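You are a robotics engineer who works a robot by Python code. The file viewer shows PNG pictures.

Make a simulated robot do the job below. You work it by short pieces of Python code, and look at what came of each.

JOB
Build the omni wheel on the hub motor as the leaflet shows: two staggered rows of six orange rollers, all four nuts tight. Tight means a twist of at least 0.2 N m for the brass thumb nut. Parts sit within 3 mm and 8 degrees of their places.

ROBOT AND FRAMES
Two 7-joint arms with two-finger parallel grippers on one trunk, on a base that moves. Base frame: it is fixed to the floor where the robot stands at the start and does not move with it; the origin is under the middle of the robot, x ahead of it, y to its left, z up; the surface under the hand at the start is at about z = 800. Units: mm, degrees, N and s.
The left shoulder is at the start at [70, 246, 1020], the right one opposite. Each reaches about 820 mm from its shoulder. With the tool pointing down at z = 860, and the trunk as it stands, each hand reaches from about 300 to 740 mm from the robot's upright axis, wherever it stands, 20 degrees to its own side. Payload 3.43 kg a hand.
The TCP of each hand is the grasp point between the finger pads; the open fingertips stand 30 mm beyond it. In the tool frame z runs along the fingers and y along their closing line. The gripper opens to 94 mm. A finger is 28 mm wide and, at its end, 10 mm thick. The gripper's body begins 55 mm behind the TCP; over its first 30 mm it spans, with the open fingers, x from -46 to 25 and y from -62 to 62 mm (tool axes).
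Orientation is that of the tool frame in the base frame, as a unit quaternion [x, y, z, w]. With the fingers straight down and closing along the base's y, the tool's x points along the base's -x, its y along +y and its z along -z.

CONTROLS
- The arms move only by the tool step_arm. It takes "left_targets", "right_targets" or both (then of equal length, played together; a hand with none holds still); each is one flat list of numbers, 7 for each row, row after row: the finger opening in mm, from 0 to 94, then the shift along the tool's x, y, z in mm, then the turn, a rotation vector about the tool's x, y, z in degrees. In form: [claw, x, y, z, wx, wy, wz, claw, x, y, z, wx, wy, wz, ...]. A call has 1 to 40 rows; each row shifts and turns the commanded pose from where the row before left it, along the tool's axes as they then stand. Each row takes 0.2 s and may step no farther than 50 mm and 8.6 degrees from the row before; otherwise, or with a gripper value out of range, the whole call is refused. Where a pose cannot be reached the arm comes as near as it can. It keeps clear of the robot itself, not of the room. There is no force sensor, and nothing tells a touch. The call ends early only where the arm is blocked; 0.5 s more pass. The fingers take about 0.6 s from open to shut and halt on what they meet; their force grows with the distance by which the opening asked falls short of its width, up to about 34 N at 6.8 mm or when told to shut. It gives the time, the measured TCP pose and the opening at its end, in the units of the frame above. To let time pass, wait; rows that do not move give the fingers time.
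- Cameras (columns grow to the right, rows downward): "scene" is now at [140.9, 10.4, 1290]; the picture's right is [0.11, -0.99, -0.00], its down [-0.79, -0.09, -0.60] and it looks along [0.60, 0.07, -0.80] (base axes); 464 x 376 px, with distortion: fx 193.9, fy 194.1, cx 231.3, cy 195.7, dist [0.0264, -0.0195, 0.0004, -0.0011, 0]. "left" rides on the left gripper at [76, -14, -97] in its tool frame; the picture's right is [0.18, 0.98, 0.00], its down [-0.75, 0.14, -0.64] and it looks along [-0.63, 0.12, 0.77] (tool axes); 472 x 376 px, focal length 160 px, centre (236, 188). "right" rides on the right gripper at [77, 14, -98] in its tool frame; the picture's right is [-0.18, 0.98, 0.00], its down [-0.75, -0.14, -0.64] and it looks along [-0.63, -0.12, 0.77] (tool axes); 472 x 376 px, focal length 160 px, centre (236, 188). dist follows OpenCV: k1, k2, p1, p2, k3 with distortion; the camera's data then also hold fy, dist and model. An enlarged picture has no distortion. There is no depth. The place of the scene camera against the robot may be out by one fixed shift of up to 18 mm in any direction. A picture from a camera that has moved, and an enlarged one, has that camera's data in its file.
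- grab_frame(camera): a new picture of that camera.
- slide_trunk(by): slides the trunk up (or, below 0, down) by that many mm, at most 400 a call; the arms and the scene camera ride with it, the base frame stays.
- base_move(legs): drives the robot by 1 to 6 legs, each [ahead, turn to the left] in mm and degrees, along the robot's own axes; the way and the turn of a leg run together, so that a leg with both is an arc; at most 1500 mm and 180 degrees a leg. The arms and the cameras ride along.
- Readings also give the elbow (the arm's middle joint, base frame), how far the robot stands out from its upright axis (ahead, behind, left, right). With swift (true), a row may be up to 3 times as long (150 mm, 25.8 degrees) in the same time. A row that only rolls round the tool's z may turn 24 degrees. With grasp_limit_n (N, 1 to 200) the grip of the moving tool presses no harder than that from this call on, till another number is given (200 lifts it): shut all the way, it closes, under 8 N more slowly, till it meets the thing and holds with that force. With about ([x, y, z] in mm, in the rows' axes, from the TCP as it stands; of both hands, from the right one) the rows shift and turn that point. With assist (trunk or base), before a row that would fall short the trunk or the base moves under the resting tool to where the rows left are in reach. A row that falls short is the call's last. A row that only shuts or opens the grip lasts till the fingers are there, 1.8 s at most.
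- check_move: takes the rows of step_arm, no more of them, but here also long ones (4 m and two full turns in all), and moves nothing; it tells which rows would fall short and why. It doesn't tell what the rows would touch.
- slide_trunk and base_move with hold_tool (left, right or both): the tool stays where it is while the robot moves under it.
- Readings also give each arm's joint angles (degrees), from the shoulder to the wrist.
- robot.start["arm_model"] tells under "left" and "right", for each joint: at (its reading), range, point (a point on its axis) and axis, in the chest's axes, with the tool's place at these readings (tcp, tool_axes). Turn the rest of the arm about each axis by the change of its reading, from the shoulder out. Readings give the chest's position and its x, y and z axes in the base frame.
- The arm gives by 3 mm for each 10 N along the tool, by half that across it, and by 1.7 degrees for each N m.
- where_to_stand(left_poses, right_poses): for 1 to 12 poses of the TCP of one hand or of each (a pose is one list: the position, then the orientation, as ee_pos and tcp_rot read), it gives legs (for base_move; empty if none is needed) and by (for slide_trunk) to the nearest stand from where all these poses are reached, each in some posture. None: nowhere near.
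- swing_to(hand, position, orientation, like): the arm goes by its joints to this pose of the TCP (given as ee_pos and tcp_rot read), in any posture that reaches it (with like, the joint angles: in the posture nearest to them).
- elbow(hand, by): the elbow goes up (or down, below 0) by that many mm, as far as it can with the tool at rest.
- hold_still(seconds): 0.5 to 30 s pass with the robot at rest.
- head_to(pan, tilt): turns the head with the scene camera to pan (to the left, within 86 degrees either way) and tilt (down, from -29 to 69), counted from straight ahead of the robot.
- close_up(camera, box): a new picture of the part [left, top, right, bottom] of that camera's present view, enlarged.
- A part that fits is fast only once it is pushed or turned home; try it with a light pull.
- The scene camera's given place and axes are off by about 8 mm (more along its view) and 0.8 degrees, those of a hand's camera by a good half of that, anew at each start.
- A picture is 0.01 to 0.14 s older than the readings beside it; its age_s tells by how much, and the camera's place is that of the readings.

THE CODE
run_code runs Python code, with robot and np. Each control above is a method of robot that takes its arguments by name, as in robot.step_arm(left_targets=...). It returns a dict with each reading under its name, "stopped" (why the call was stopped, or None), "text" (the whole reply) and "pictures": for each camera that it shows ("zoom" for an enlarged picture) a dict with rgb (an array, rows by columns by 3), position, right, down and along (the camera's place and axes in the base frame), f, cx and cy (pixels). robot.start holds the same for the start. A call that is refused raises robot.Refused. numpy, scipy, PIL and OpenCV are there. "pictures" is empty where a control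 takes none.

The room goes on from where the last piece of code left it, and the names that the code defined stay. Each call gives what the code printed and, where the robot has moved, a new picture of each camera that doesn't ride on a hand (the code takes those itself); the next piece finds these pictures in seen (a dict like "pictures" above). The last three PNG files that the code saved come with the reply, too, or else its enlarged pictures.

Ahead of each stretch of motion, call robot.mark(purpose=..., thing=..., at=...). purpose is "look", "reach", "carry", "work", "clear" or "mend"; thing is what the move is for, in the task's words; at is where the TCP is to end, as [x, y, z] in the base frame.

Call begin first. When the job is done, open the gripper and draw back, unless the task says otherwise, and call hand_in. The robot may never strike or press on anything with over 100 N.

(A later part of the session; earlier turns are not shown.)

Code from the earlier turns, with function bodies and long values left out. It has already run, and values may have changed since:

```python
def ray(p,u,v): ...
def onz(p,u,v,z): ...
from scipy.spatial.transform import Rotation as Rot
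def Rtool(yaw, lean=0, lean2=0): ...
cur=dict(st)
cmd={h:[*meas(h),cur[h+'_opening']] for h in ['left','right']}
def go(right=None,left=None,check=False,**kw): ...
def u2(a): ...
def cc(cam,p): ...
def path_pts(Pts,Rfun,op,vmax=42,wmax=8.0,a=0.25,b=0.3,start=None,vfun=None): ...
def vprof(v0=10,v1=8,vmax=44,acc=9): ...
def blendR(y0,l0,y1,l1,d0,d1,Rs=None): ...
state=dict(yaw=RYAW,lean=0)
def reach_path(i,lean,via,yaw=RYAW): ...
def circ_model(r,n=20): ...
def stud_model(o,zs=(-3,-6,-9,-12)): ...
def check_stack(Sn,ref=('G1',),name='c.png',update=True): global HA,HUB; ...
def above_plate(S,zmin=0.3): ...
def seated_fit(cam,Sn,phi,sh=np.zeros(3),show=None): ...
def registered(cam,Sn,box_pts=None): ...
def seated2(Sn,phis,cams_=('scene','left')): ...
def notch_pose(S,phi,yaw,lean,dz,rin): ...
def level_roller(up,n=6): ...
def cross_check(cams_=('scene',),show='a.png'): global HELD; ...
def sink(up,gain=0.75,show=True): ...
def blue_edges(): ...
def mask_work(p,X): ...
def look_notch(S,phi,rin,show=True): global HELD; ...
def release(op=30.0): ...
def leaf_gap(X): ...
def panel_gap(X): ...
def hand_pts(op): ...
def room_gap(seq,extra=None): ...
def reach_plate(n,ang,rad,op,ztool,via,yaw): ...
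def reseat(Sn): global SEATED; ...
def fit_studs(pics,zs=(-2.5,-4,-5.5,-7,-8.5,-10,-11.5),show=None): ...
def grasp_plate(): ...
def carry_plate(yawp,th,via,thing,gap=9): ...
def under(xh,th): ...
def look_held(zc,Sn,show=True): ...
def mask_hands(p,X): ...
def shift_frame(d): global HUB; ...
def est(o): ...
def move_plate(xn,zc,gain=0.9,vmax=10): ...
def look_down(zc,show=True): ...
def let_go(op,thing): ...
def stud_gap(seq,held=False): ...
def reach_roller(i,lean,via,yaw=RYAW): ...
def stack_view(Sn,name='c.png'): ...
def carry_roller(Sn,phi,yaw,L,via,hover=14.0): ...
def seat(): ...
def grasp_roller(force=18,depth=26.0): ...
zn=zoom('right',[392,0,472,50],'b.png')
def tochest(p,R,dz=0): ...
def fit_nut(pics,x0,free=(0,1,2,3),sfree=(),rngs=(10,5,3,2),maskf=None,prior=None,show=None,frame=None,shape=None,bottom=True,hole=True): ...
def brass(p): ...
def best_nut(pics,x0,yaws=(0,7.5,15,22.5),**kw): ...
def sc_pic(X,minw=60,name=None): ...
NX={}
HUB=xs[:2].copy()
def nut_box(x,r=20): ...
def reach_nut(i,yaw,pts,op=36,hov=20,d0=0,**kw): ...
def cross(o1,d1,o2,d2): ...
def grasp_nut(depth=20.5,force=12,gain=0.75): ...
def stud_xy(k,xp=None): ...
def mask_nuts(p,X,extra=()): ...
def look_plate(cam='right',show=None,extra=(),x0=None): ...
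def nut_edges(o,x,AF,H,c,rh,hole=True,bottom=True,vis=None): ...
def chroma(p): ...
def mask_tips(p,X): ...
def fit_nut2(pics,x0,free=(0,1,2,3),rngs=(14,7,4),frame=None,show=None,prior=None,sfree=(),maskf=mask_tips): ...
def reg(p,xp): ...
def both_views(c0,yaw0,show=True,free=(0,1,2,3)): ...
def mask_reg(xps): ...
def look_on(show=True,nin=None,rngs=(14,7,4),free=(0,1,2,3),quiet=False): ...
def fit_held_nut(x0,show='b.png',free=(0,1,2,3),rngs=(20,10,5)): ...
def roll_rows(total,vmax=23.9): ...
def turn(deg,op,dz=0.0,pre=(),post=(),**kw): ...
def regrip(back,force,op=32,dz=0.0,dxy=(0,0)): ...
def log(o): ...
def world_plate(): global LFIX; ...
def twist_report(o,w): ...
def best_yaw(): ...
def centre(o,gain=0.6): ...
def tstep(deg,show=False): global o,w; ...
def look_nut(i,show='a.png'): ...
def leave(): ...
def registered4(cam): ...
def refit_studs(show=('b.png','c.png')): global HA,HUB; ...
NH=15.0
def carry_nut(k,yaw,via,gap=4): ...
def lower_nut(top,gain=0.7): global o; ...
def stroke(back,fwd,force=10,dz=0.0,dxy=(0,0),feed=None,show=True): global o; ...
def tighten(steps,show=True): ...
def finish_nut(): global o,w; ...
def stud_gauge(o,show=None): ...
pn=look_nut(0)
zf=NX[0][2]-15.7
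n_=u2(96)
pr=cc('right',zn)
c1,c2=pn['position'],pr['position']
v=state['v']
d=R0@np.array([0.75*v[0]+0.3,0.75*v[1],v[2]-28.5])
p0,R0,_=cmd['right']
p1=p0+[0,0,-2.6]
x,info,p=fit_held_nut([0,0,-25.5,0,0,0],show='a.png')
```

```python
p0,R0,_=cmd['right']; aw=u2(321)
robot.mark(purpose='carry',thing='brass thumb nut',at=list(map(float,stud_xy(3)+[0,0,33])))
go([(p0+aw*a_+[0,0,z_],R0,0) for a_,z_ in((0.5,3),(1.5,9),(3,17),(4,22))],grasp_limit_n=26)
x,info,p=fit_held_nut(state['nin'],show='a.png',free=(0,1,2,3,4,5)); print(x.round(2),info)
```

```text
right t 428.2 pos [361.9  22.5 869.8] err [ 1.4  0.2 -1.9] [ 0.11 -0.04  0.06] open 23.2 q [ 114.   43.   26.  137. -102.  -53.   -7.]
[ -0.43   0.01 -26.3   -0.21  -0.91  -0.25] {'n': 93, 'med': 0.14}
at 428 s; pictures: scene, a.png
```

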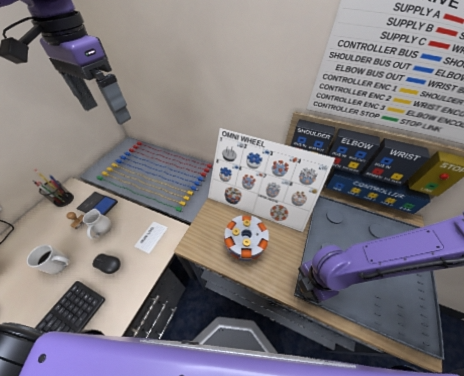

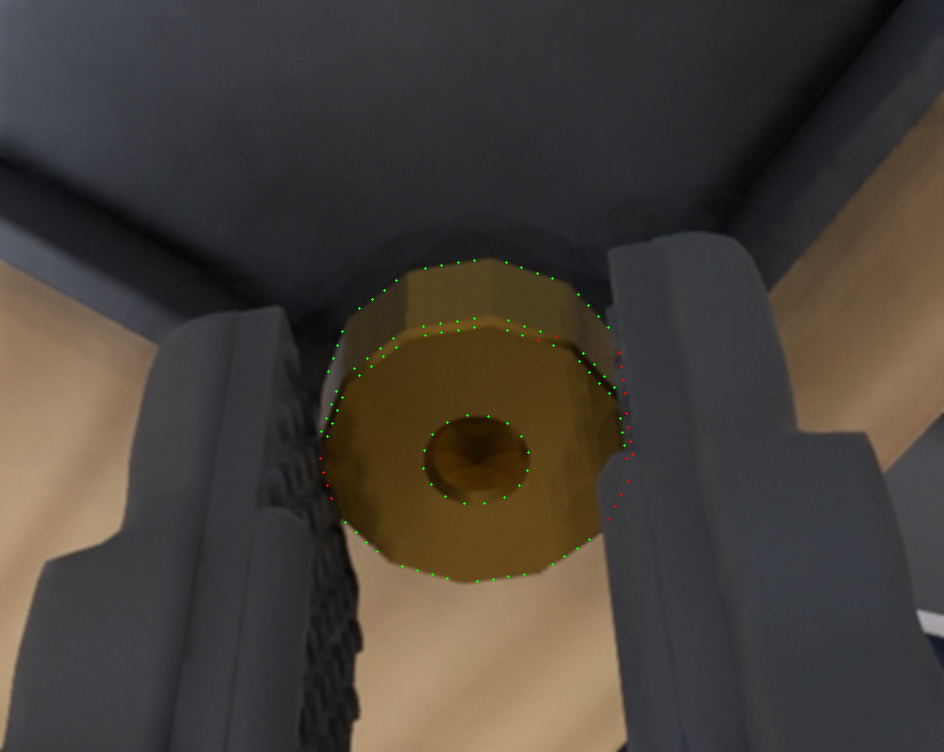

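```python
state['nin']=np.r_[x[:4],0,0]
p0,R0,_=cmd['right']; n=state['nin']; yaw=284; R1=Rtool(yaw); k=3; ph=stud_xy(k)+[0,0,4.5+NH]-R1@(n[:3]*[1,-1,-1])
seq=path_pts([p0+[12,4,35],np.array([410,100,975.]),ph+[-1,-22,26],ph+[0,0,10],ph],blendR(state['yaw'],0,yaw,0,0,10),0,vfun=vprof(v0=8,v1=3,acc=8))
low=min(p_[2]+n[2]-NH-911 for p_,_,_ in seq if np.linalg.norm(p_[:2]-HUB)<105 and np.linalg.norm(p_[:2]-ph[:2])>8)
r=go(seq,check=True); print(low,room_gap(seq)); assert 'every row is in reach' in r['text'] and low>4
go(seq); state.update(yaw=yaw,k=k)
o=look_on(); print(cur["right joints allow a turn about the tool's z of"],fit_held_nut(o['x'],show=None,free=(0,1,2,3,4,5),rngs=(6,4))[:2])
```

```text
21 rows: every row is in reach
22.89426453524311 (np.float64(138.6), np.float64(264.6))
right t 432.9 pos [427.9 225.4 952. ] err [ 0.7  0.4 -1.2] [ 0.04 -0.32 -0.03] open 23.2 q [ 105.   21.   58.  105.  -62.  -72. -162.]
nut in tool [ -0.69   0.06 -26.83   0.     0.     0.  ] {'n': 89, 'med': 0.23} | plate [411.57 255.79 894.64  26.21] 206 0.25
nut top - stud top [ 1.52  1.19 17.68] | over plate 29.68 (on axis 28.11) | stud in tool [-1.47 -1.9  44.5 ] | tool - plate yaw 257.74
[260.0, -10.0] (array([ -0.528,   0.034, -26.552,   0.003,  -0.659,  -0.412]), {'n': 92, 'med': 0.16})
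at 433 s; pictures: scene, a.png, b.png
```

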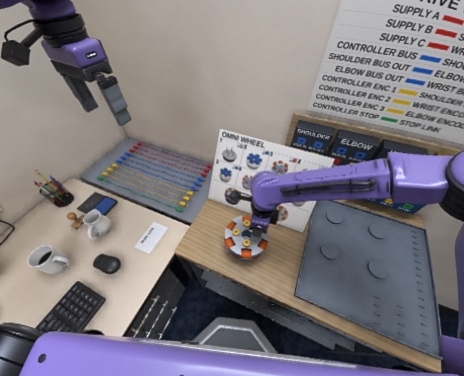

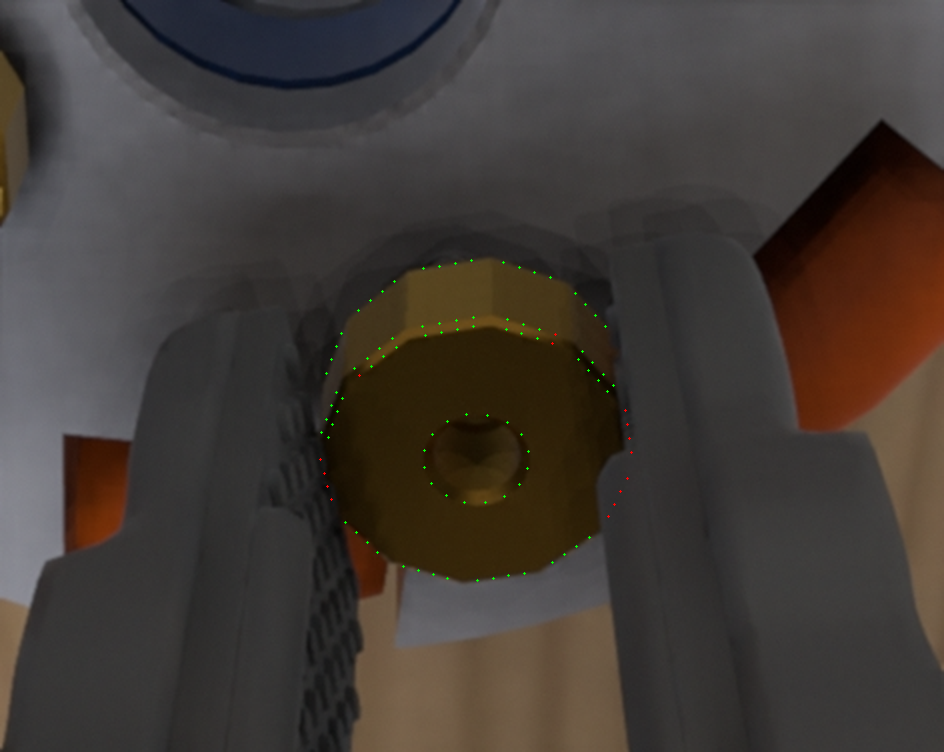

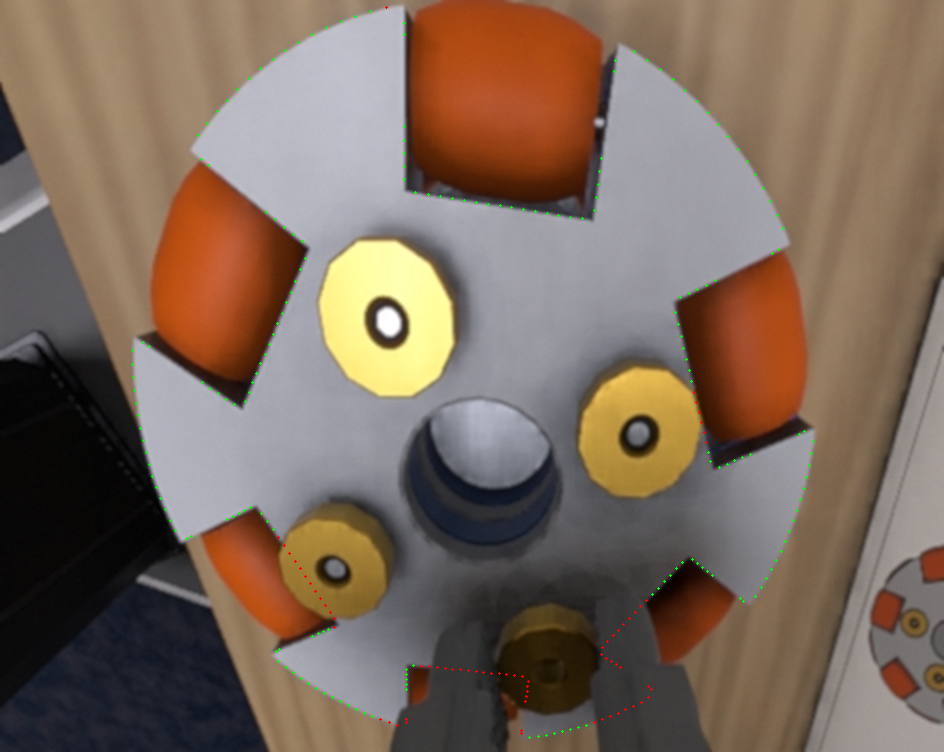

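```python
o['d']=o['d']-np.array([-0.1,0.35,0]); lower_nut(15.3,gain=0.8)
```

```text
right t 433.7 pos [426.6 225.3 949. ] err [ 0.7  0.9 -1.8] [ 0.2  -0.3  -0.03] open 23.2 q [ 104.   21.   58.  105.  -63.  -72. -162.]
nut in tool [ -0.69   0.06 -26.84   0.08   0.     0.  ] {'n': 91, 'med': 0.24} | plate [411.52 255.71 895.43  26.26] 206 0.23
nut top - stud top [-0.35  1.24 15.13] | over plate 27.13 (on axis 25.19) | stud in tool [-2.   -0.1  41.97] | tool - plate yaw 257.72
at 434 s; pictures: scene, a.png, b.png
```

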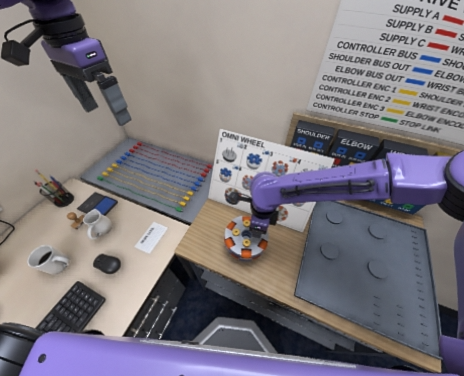

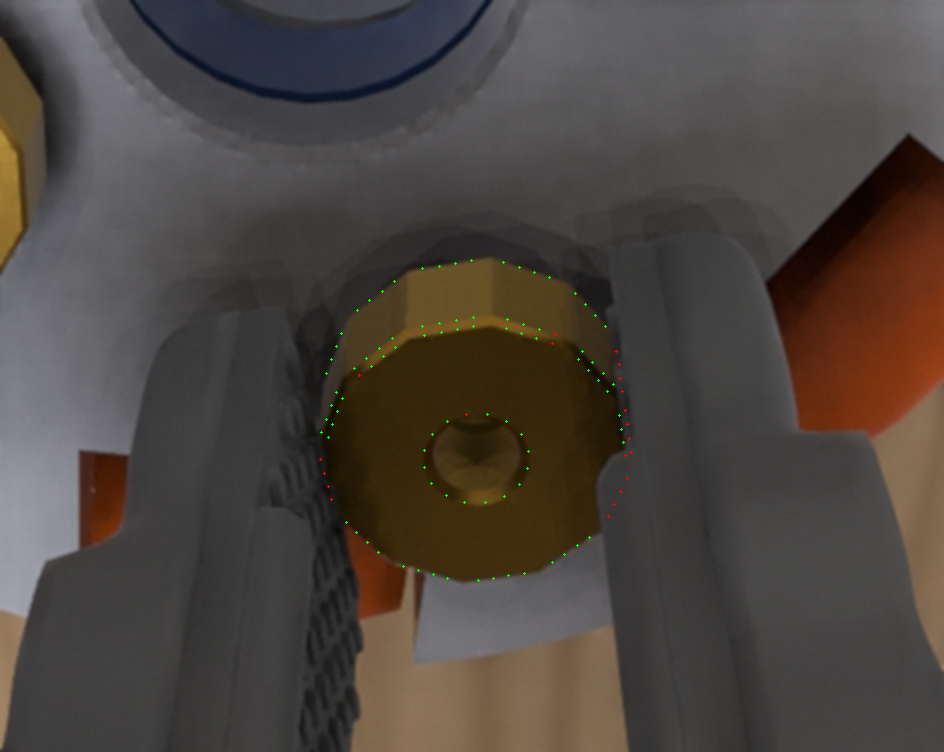

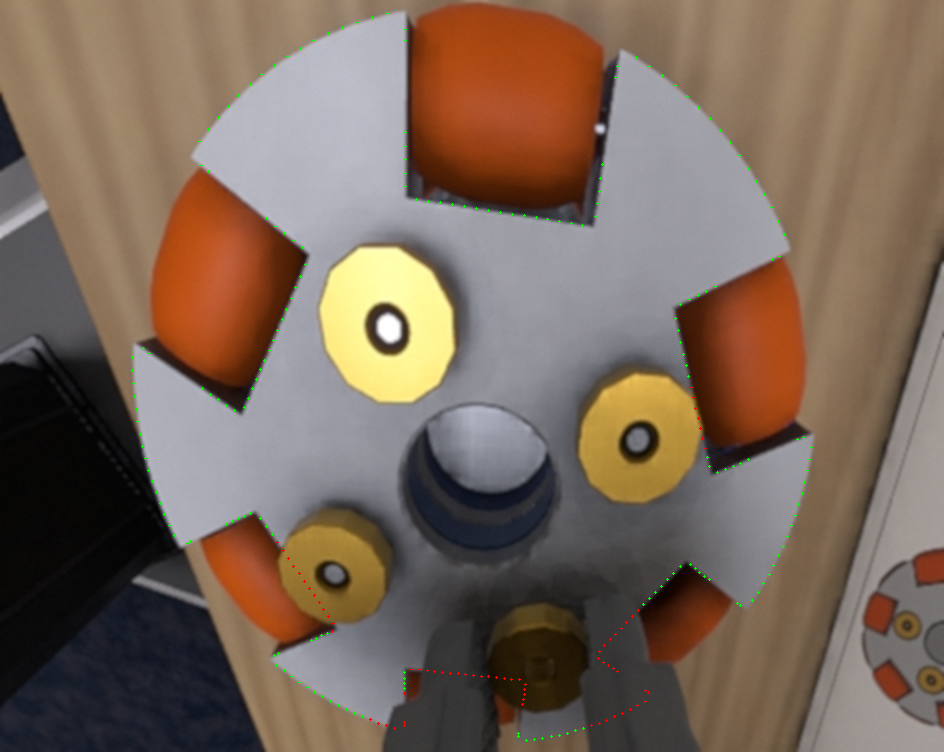

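```python
o['d']=o['d']-np.array([-0.1,0.35,0]); lower_nut(10.5,gain=0.9); print(fit_held_nut(o['x'],show=None,free=(0,1,2,3,4,5),rngs=(6,4))[:2])
```

```text
right t 434.7 pos [426.4 222.9 943.8] err [ 0.2 -0.7 -2.4] [ 0.11 -0.23 -0.19] open 23.2 q [ 104.   21.   58.  105.  -64.  -72. -162.]
nut in tool [ -0.72   0.07 -26.93   0.09   0.     0.  ] {'n': 91, 'med': 0.29} | plate [411.63 255.19 894.96  26.17] 201 0.28
nut top - stud top [-0.46 -0.26 10.14] | over plate 22.14 (on axis 22.46) | stud in tool [-0.59  0.4  37.07] | tool - plate yaw 257.69
(array([ -0.576,   0.041, -26.685,  -0.103,  -0.657,  -0.462]), {'n': 90, 'med': 0.23})
at 435 s; pictures: scene, a.png, b.png
```

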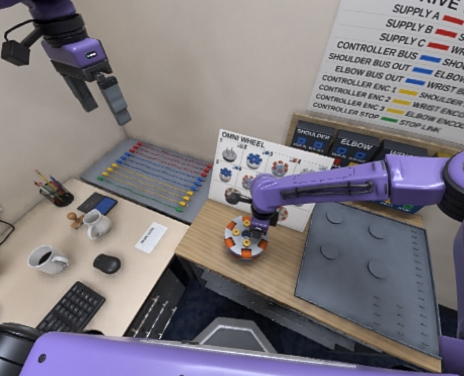

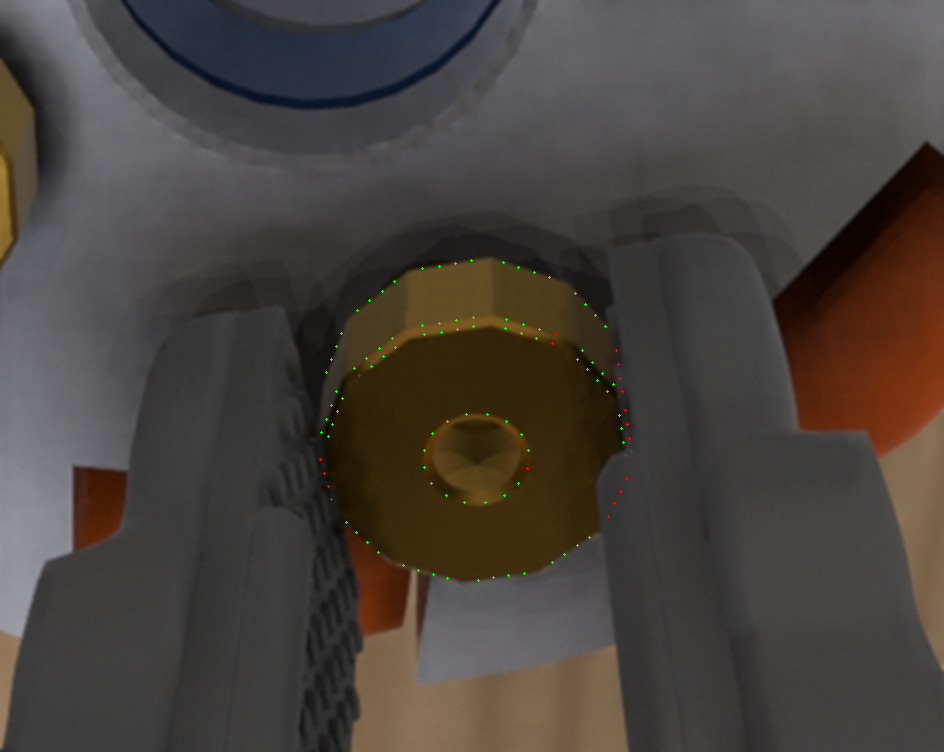

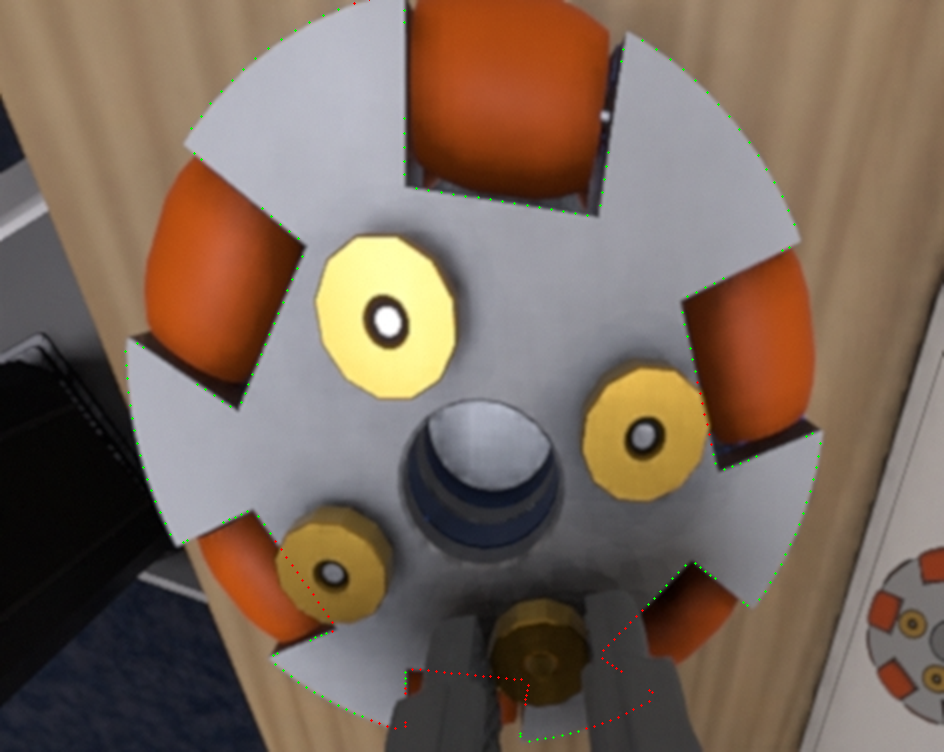

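```python
o['d']=o['d']-np.array([-0.1,0.35,0]); lower_nut(5.9,gain=0.6)
assert o['ok'] and 17.8<o['h']<19.9
p0,R0,_=cmd['right']; a=np.cumsum(roll_rows(330)); r=go([(p0,R0@Rot.from_euler('z',x_,degrees=True).as_matrix(),0) for x_ in a],check=True)
assert 'every row is in reach' in r['text']
robot.mark(purpose='work',thing='brass thumb nut',at=list(map(float,cmd['right'][0]-[0,0,8])))
state['nin']=o['x']; turn(330,0,dz=0.6); o=look_on(); print(np.round(stud_gauge(o),2))
```

```text
right t 435.3 pos [426.9 223.5 941.8] err [ 0.5 -0.4 -0.1] [ 0.02 -0.16 -0.03] open 23.2 q [ 104.   21.   58.  104.  -64.  -71. -162.]
nut in tool [ -0.57   0.03 -26.98   0.13   0.     0.  ] {'n': 87, 'med': 0.26} | plate [411.76 255.3  895.58  26.24] 200 0.21
nut top - stud top [0.12 0.18 7.24] | over plate 19.24 (on axis 18.99) | stud in tool [-0.71 -0.21 34.22] | tool - plate yaw 257.70
15 rows: every row is in reach
right t 439.0 pos [425.7 223.1 940.3] err [-0.7 -0.8 -1. ] [ 0.02 -0.26 -0.31] open 23.2 q [133. -16.  23. 104.  -7. -32. 119.]
nut in tool [ -0.17  -0.03 -26.04   0.36   0.     0.  ] {'n': 88, 'med': 0.18} | plate [411.42 254.97 895.19  26.09] 189 0.21
nut top - stud top [-0.22  0.35  7.11] | over plate 19.11 (on axis 18.48) | stud in tool [-0.56 -0.07 33.15] | tool - plate yaw 287.64
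[-5.27  8.    0.05]
at 439 s; pictures: scene, a.png, b.png
```

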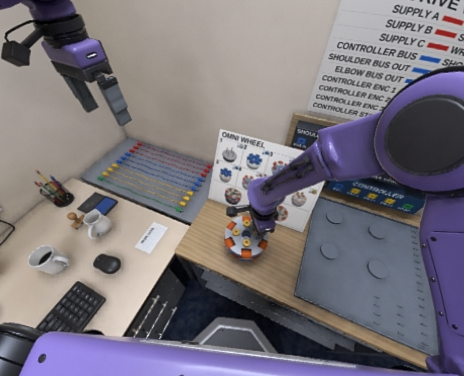

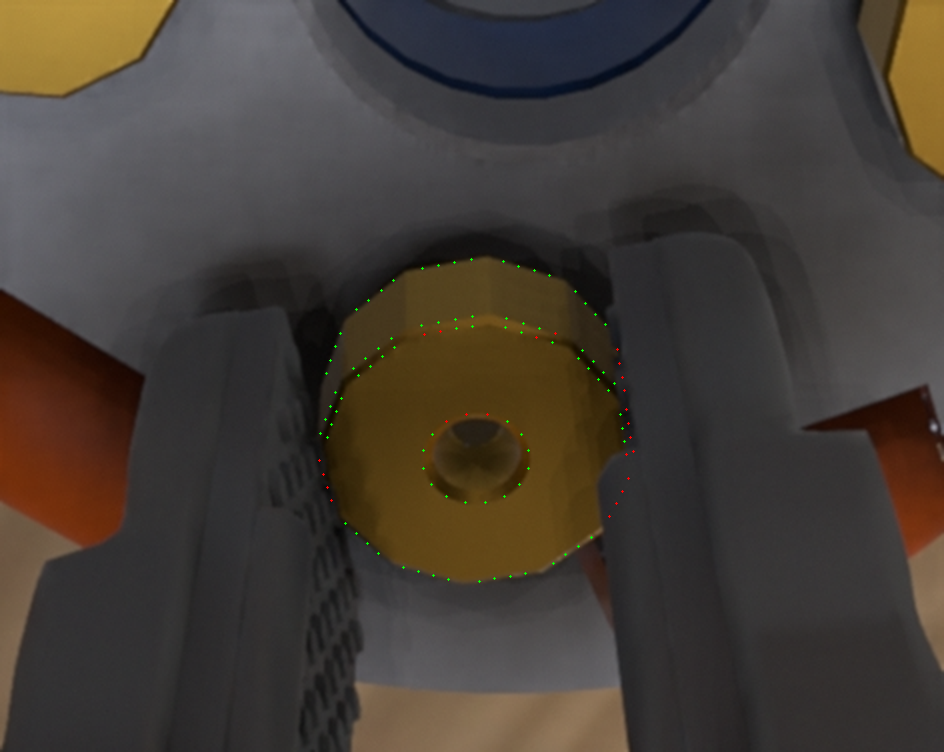

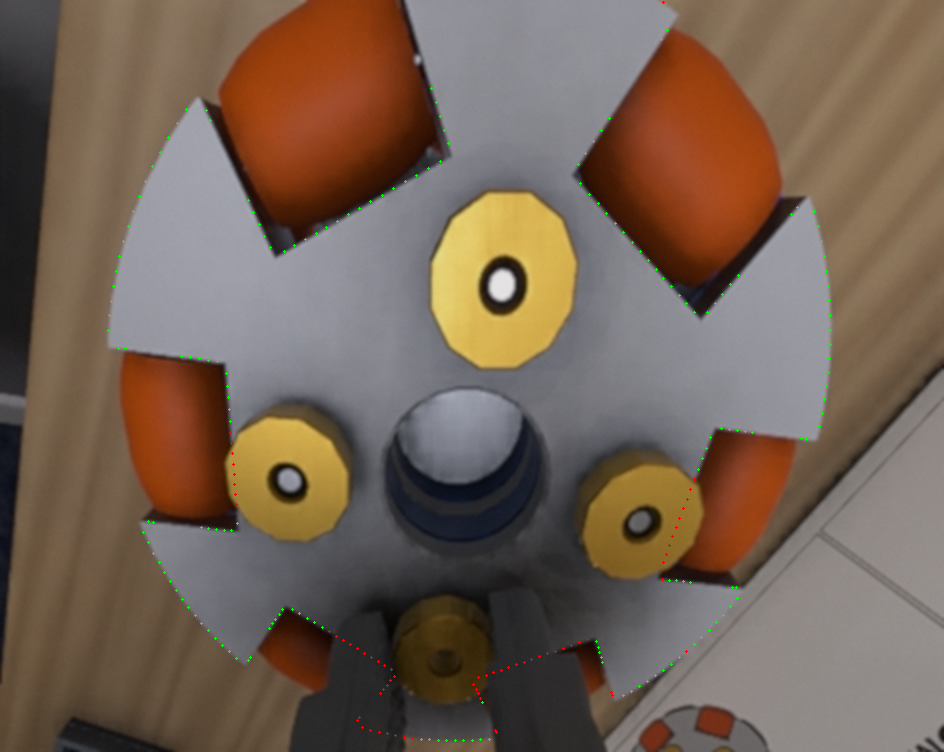

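```python
stroke(330,300,dz=-3.8,show=False)
assert o['ok'] and abs(o['x'][3])<6 and -23.5<o['x'][2]<-18
stroke(300,300,dz=float(np.clip(21+o['x'][2],-1,1))*0.6)
```

```text
right t 447.4 pos [426.9 223.6 934.3] err [ 0.5 -0.3 -2.4] [ 0.1  -0.13  0.12] open 24.1 q [129. -10.  27. 104. -23. -35. 101.]
nut in tool [ -0.36  -0.02 -20.76   2.53   0.     0.  ] {'n': 90, 'med': 0.3} | plate [412.28 255.78 896.02  26.33] 184 0.23
nut top - stud top [-0.5   0.3   6.29] | over plate 18.29 (on axis 17.45) | stud in tool [-0.91 -0.14 27.05] | tool - plate yaw 318.08
gauge [-4.26 11.    0.44] yaw -15.6
right t 455.3 pos [425.5 223.5 933. ] err [-0.9 -0.4 -3. ] [-0.01 -0.11  0.02] open 23.6 q [129.  -9.  28. 104. -24. -35. 100.]
nut in tool [ -0.29  -0.04 -20.18   1.15   0.     0.  ] {'n': 86, 'med': 0.28} | plate [411.26 255.62 895.78  26.19] 182 0.2
nut top - stud top [-0.55  0.28  5.46] | over plate 17.46 (on axis 16.58) | stud in tool [-0.87 -0.11 25.64] | tool - plate yaw 320.74
gauge [-3.3  13.    0.22] yaw -13.1
at 455 s; pictures: scene, a.png, b.png
```

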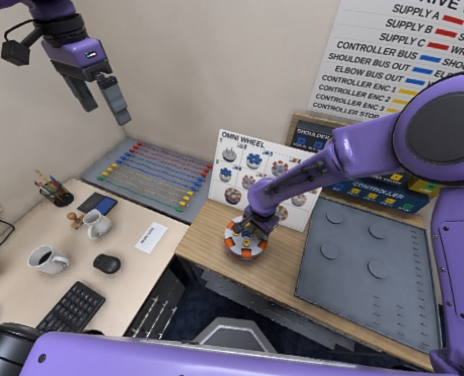

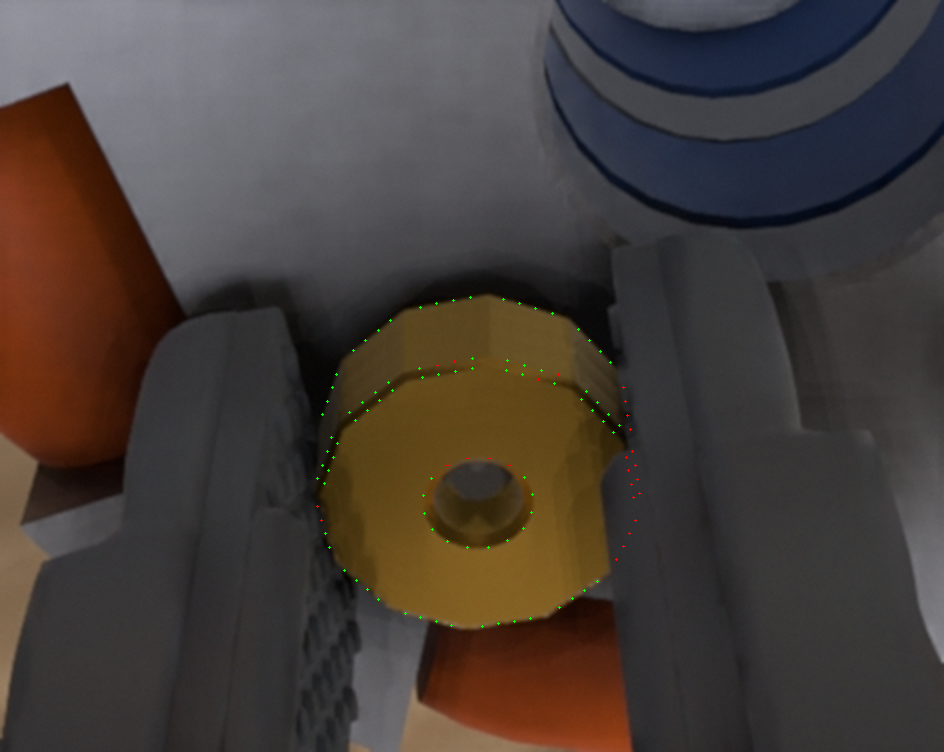

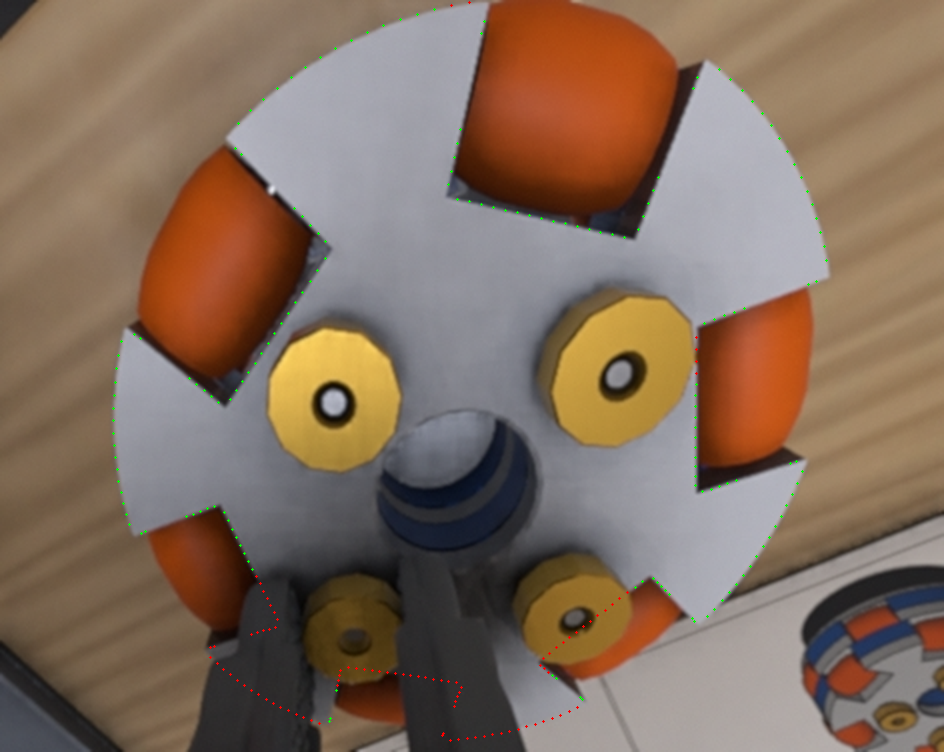

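```python
stroke(300,330,dz=0.5,show=False)
assert o['ok'] and abs(o['x'][3])<6
w=world_plate()
stroke(330,135,force=200,dz=0.6,feed=0.3); w=world_plate(); twist_report(o,w)
```

```text
right t 463.7 pos [426.5 223.6 931.8] err [ 0.1 -0.3 -3.8] [0.04 0.11 0.37] open 23.9 q [130. -12.  25. 104. -16. -33. 122.]
nut in tool [ -0.67  -0.02 -20.06   0.05   0.     0.  ] {'n': 84, 'med': 0.16} | plate [411.69 255.34 896.03  26.14] 180 0.16
nut top - stud top [-0.25  0.35  4.43] | over plate 16.43 (on axis 15.81) | stud in tool [-1.1  -0.07 24.5 ] | tool - plate yaw 292.23
gauge [-2.36 19.    0.29] yaw -42.0
scene [412.13 255.43 897.27  26.27] 155 0.05 | left [410.87 254.17 894.87  26.28] 193 0.06 | 
right t 470.0 pos [427.4 223.5 932.6] err [ 1.  -0.4 -3.3] [-0.14 -0.08  0.19] open 22.8 q [107.  17.  52. 104. -62. -65. -34.]
nut in tool [ -0.96  -0.02 -20.06  -0.24   0.     0.  ] {'n': 87, 'med': 0.17} | plate [410.86 255.74 895.98  26.22] 141 0.18
nut top - stud top [ 0.42 -0.4   3.8 ] | over plate 15.80 (on axis 14.97) | stud in tool [-1.53 -0.15 23.85] | tool - plate yaw 127.08
gauge [-1.97 14.    0.15] yaw 153.1
scene [411.41 255.66 897.04  26.34] 182 0.04 | left [410.31 254.5  895.18  26.36] 218 0.08 | 
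wrist lag 0.34 | nut on plate (mod 30) 6.84 | plate yaw 26.36 | opening 22.8
at 470 s; pictures: scene, a.png, b.png
```

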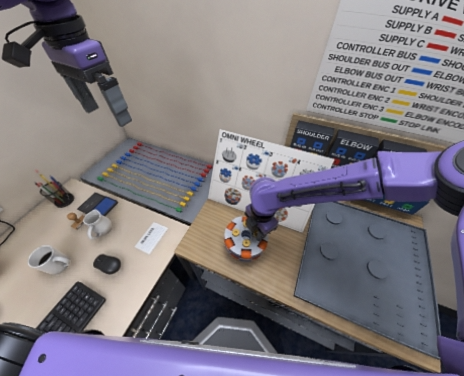

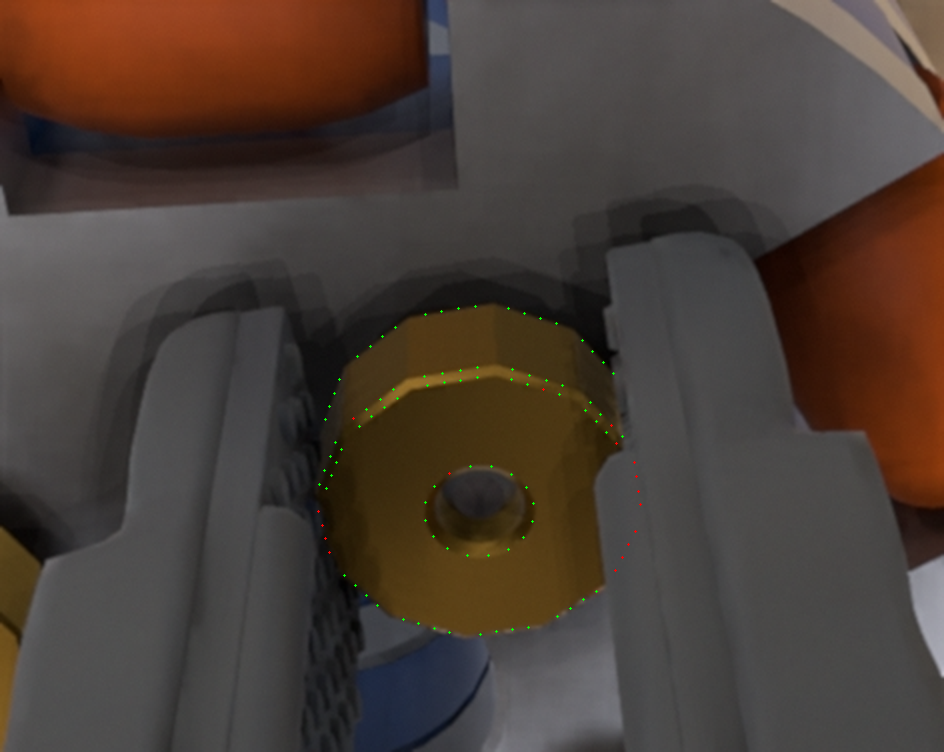

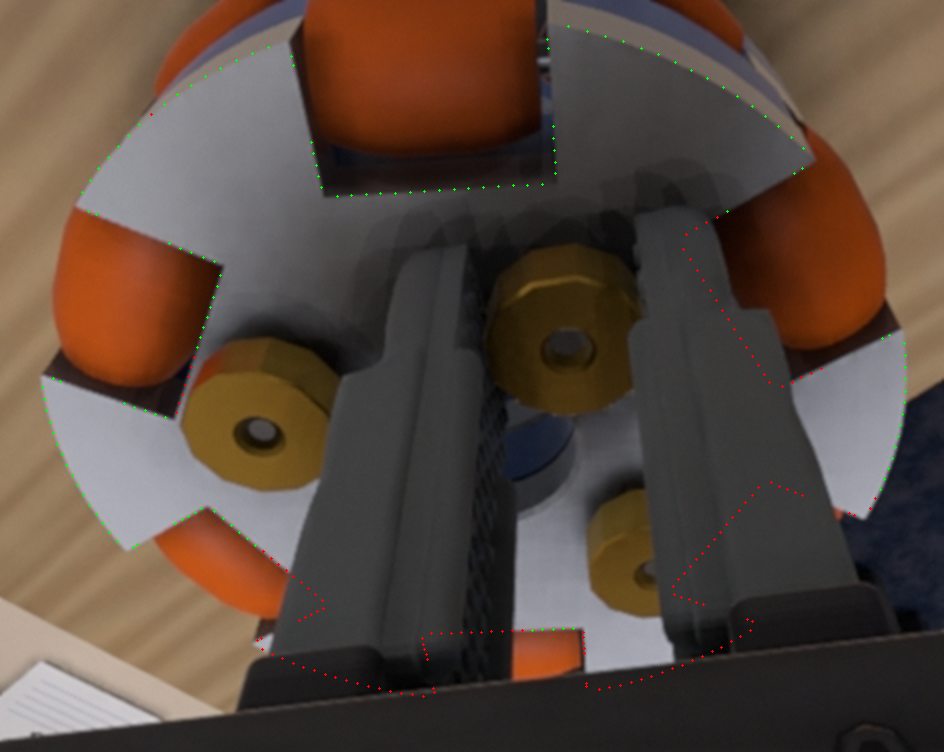

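```python
def wlag(): return ((o['ty']-o['xp'][3])+w[1][3]-state['yaw']+180)%360-180
def tighten(steps,show=True,goal=0.72):
    for dg in steps:
        py=w[1][3]; l0=o['x'][3]; tstep(dg,show=show); slip=(o['x'][3]-l0+5)%30-5
        print('slip %.1f hub turned %.2f'%(slip,w[1][3]-py))
        if abs(slip)>3.5 or abs(w[1][3]-py)>0.7 or not o['ok'] or wlag()>goal: return True
    return False
done=tighten([45,45,25,25,25]); print(done,state['yaw'])
```

```text
right t 471.2 pos [427.4 222.7 931.3] err [ 1.  -1.2 -4.6] [-0.29 -0.21  0.29] open 22.8 q [112.  13.  46. 104. -58. -58.   8.]
nut in tool [ -0.79  -0.05 -19.79  -0.03   0.     0.  ] {'n': 86, 'med': 0.16} | plate [410.99 255.47 895.93  26.39] 136 0.15
nut top - stud top [ 0.07 -0.64  3.97] | over plate 15.97 (on axis 15.03) | stud in tool [-1.45 -0.09 23.75] | tool - plate yaw 81.94
scene [411.32 255.68 900.12  26.32] 189 0.04 | left [410.44 254.74 894.89  26.37] 219 0.07 | 
wrist lag 0.21 | nut on plate (mod 30) 21.91 | plate yaw 26.37 | opening 22.8
gauge [-1.96 20.    0.21]
slip 0.2 hub turned 0.00
right t 472.3 pos [426.1 222.7 930.9] err [-0.3 -1.2 -5. ] [-0.2  -0.12  0.5 ] open 22.8 q [118.   7.  40. 104. -51. -50.  46.]
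nut in tool [ -0.78  -0.03 -19.78  -0.28   0.     0.  ] {'n': 86, 'med': 0.24} | plate [411.1  256.14 895.26  26.4 ] 165 0.17
nut top - stud top [-0.36 -0.53  4.11] | over plate 16.11 (on axis 15.18) | stud in tool [-1.43 -0.05 23.89] | tool - plate yaw 37.21
scene [411.83 255.59 898.79  26.3 ] 181 0.04 | left [410.72 254.32 895.05  26.35] 221 0.07 | 
wrist lag 0.46 | nut on plate (mod 30) 6.93 | plate yaw 26.35 | opening 22.8
gauge [-1.87 24.    0.32]
slip -0.2 hub turned -0.02
right t 473.4 pos [425.8 223.  930.9] err [-0.6 -0.9 -5. ] [-0.11 -0.04  0.33] open 22.8 q [121.   3.  36. 104. -45. -45.  66.]
nut in tool [ -0.87  -0.01 -19.94  -0.3    0.     0.  ] {'n': 87, 'med': 0.24} | plate [411.38 255.9  895.25  26.28] 192 0.2
nut top - stud top [-0.42 -0.25  3.88] | over plate 15.88 (on axis 15.18) | stud in tool [-1.36 -0.04 23.82] | tool - plate yaw 12.21
scene [411.79 255.73 898.55  26.32] 145 0.04 | left [410.33 254.34 895.    26.33] 225 0.08 | 
wrist lag 0.45 | nut on plate (mod 30) 11.91 | plate yaw 26.33 | opening 22.8
gauge [-1.81 24.    0.34]
slip -0.0 hub turned -0.01
right t 474.4 pos [426.6 222.8 930.3] err [ 0.2 -1.1 -5.6] [0.11 0.01 0.46] open 22.8 q [124.  -2.  32. 104. -38. -40.  85.]
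nut in tool [ -0.78  -0.03 -19.81  -0.04   0.     0.  ] {'n': 87, 'med': 0.22} | plate [411.95 255.61 895.1   26.19] 197 0.23
nut top - stud top [-0.53  0.01  3.94] | over plate 15.94 (on axis 15.18) | stud in tool [-1.29 -0.1  23.75] | tool - plate yaw 347.34
scene [411.99 255.58 898.72  26.29] 164 0.04 | left [410.98 254.45 894.91  26.33] 224 0.07 | 
wrist lag 0.58 | nut on plate (mod 30) 17.30 | plate yaw 26.33 | opening 22.8
gauge [-1.8  24.    0.32]
slip 0.3 hub turned 0.00
right t 475.3 pos [426.7 223.2 930.3] err [ 0.3 -0.7 -5.6] [0.   0.   0.54] open 22.8 q [127.  -6.  29. 104. -30. -37. 103.]
nut in tool [ -0.53  -0.07 -19.54   1.15   0.     0.  ] {'n': 82, 'med': 0.21} | plate [411.28 255.59 894.55  26.21] 182 0.17
nut top - stud top [-0.6   0.3   4.08] | over plate 16.08 (on axis 15.12) | stud in tool [-1.18 -0.12 23.61] | tool - plate yaw 322.38
scene [412.24 255.55 897.79  26.25] 130 0.05 | left [411.   254.12 894.84  26.31] 212 0.07 | 
wrist lag 0.59 | nut on plate (mod 30) 23.53 | plate yaw 26.31 | opening 22.8
gauge [-1.83 24.    0.26]
slip 1.2 hub turned -0.03
False -11.902230653475613
at 475 s; pictures: scene, a.png, b.png
```

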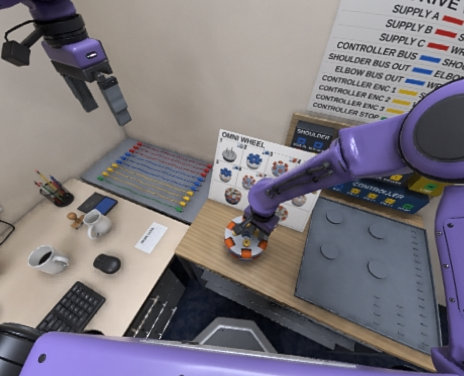

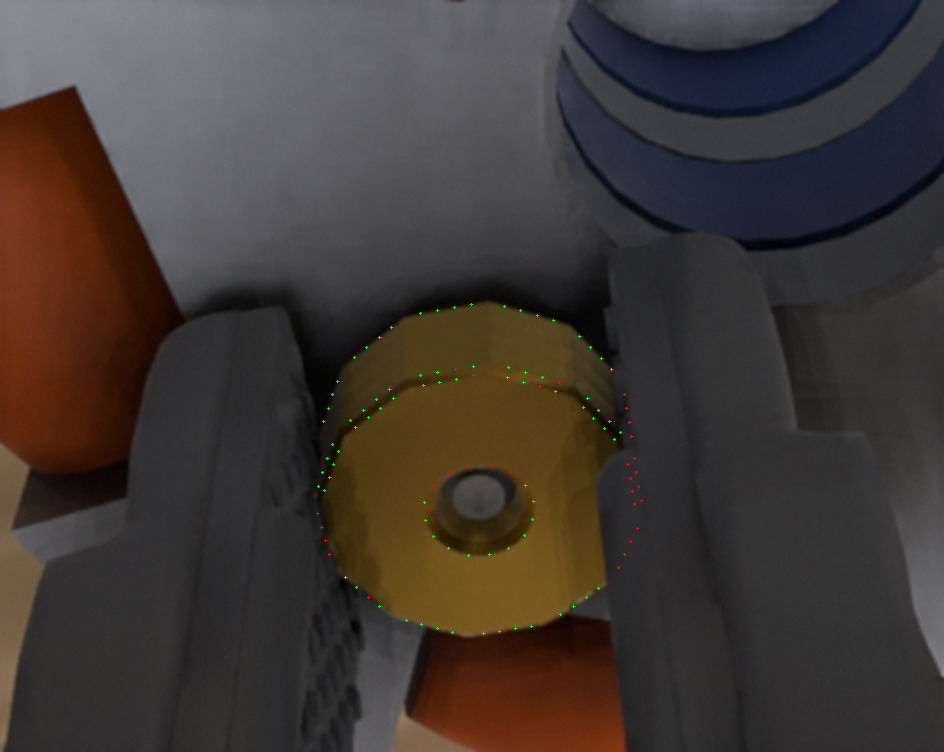

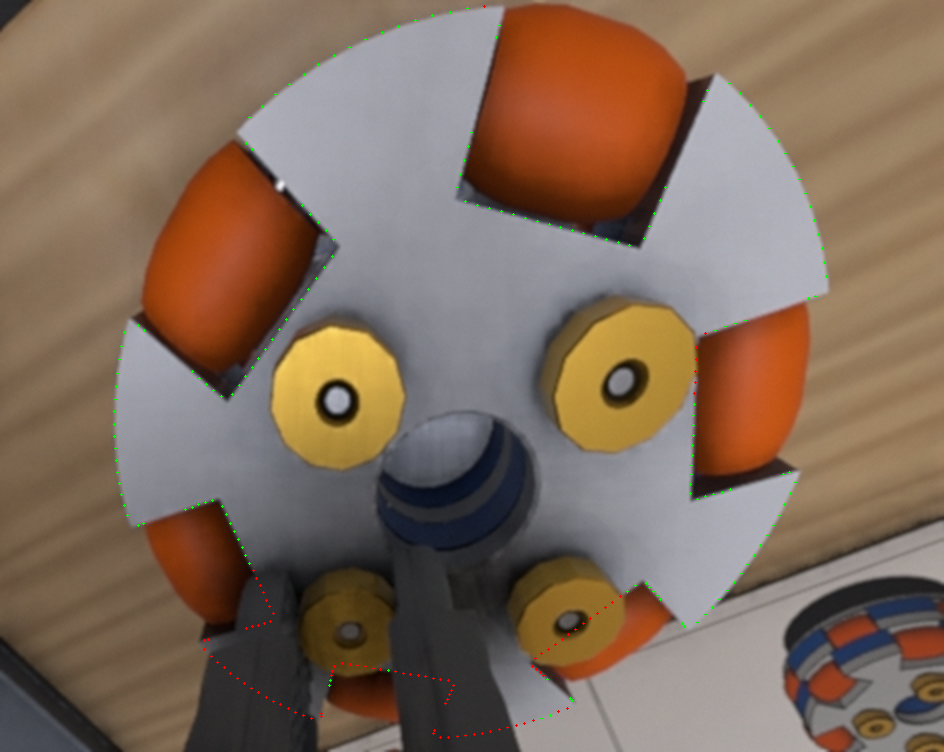

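```python
done=tighten([22]); print(done,state['yaw'])
```

```text
right t 476.6 pos [427.  223.3 931.5] err [ 0.6 -0.6 -4.4] [ 0.22 -0.07  0.3 ] open 22.8 q [129. -11.  26. 104. -21. -34. 117.]
nut in tool [ -0.61  -0.06 -19.86   1.81   0.     0.  ] {'n': 84, 'med': 0.21} | plate [412.12 254.88 895.28  26.18] 179 0.2
nut top - stud top [-0.32  0.4   3.82] | over plate 15.82 (on axis 15.09) | stud in tool [-1.1  -0.11 23.67] | tool - plate yaw 300.27
scene [411.66 255.12 898.48  26.24] 132 0.04 | left [410.65 253.99 894.94  26.26] 184 0.07 | 
wrist lag 0.43 | nut on plate (mod 30) 2.07 | plate yaw 26.26 | opening 22.8
gauge [-1.73 24.    0.32]
slip 0.7 hub turned -0.05
False -33.90223065347561
at 477 s; pictures: scene, a.png, b.png
```

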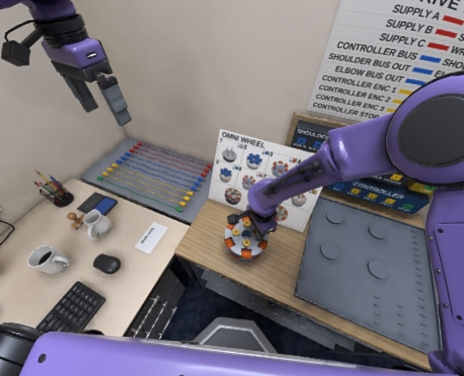

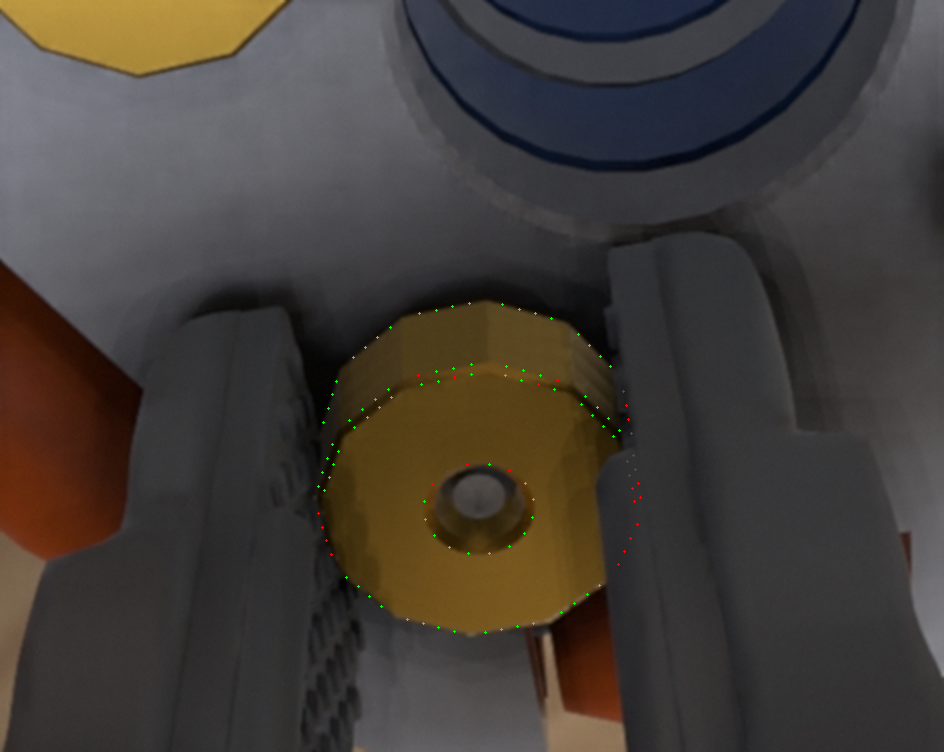

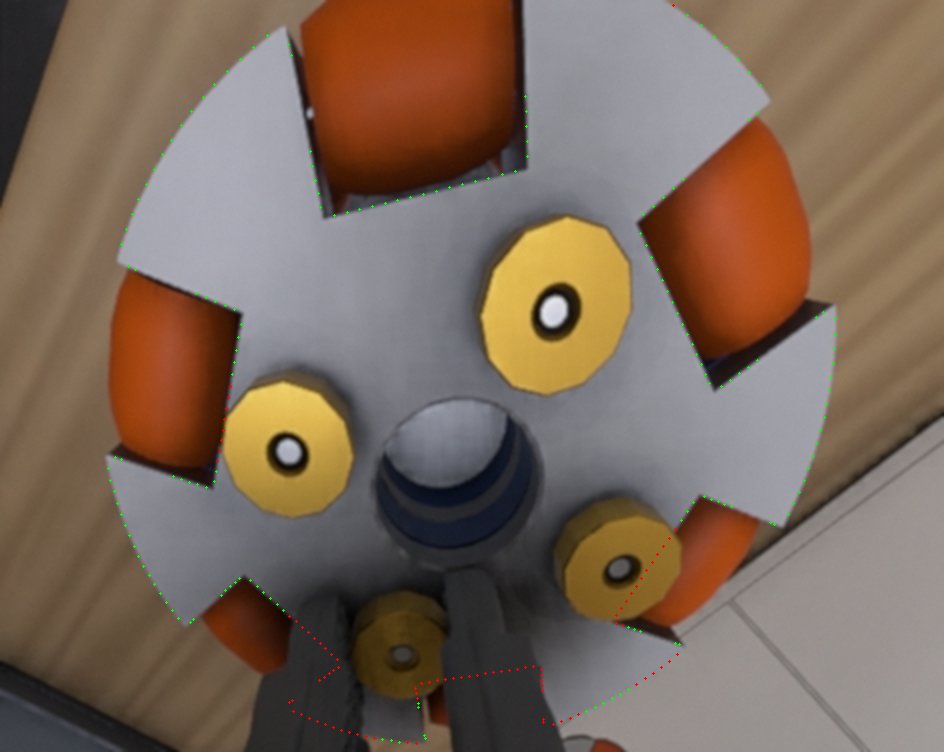

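```python
stroke(210,20,force=200,feed=0.0,dz=-0.5,dxy=(0.2,-0.2),show=False); w=world_plate(); twist_report(o,w)
if abs(o['x'][3])<3.5 and wlag()<0.72: done=tighten([20,20,20,20]); print(done,state['yaw'])
```

```text
right t 480.6 pos [427.1 223.1 931.7] err [ 0.5 -0.6 -3.7] [ 0.09 -0.13  1.  ] open 23.6 q [106.  18.  53. 104. -63. -66. -39.]
nut in tool [  0.46   0.   -20.57   2.25   0.     0.  ] {'n': 92, 'med': 0.21} | plate [411.76 255.52 895.84  26.07] 150 0.18
nut top - stud top [ 0.38 -0.32  3.35] | over plate 15.35 (on axis 14.63) | stud in tool [-0.01 -0.16 23.92] | tool - plate yaw 132.78
gauge [-1.58 14.    0.24] yaw 157.9
scene [412.1  255.38 896.91  26.23] 173 0.04 | left [410.82 253.93 895.02  26.25] 218 0.07 | 
wrist lag 1.12 | nut on plate (mod 30) 15.03 | plate yaw 26.25 | opening 23.6
at 481 s; pictures: scene, 1438_zoom.png, 1440_zoom.png, 1442_zoom.png
```

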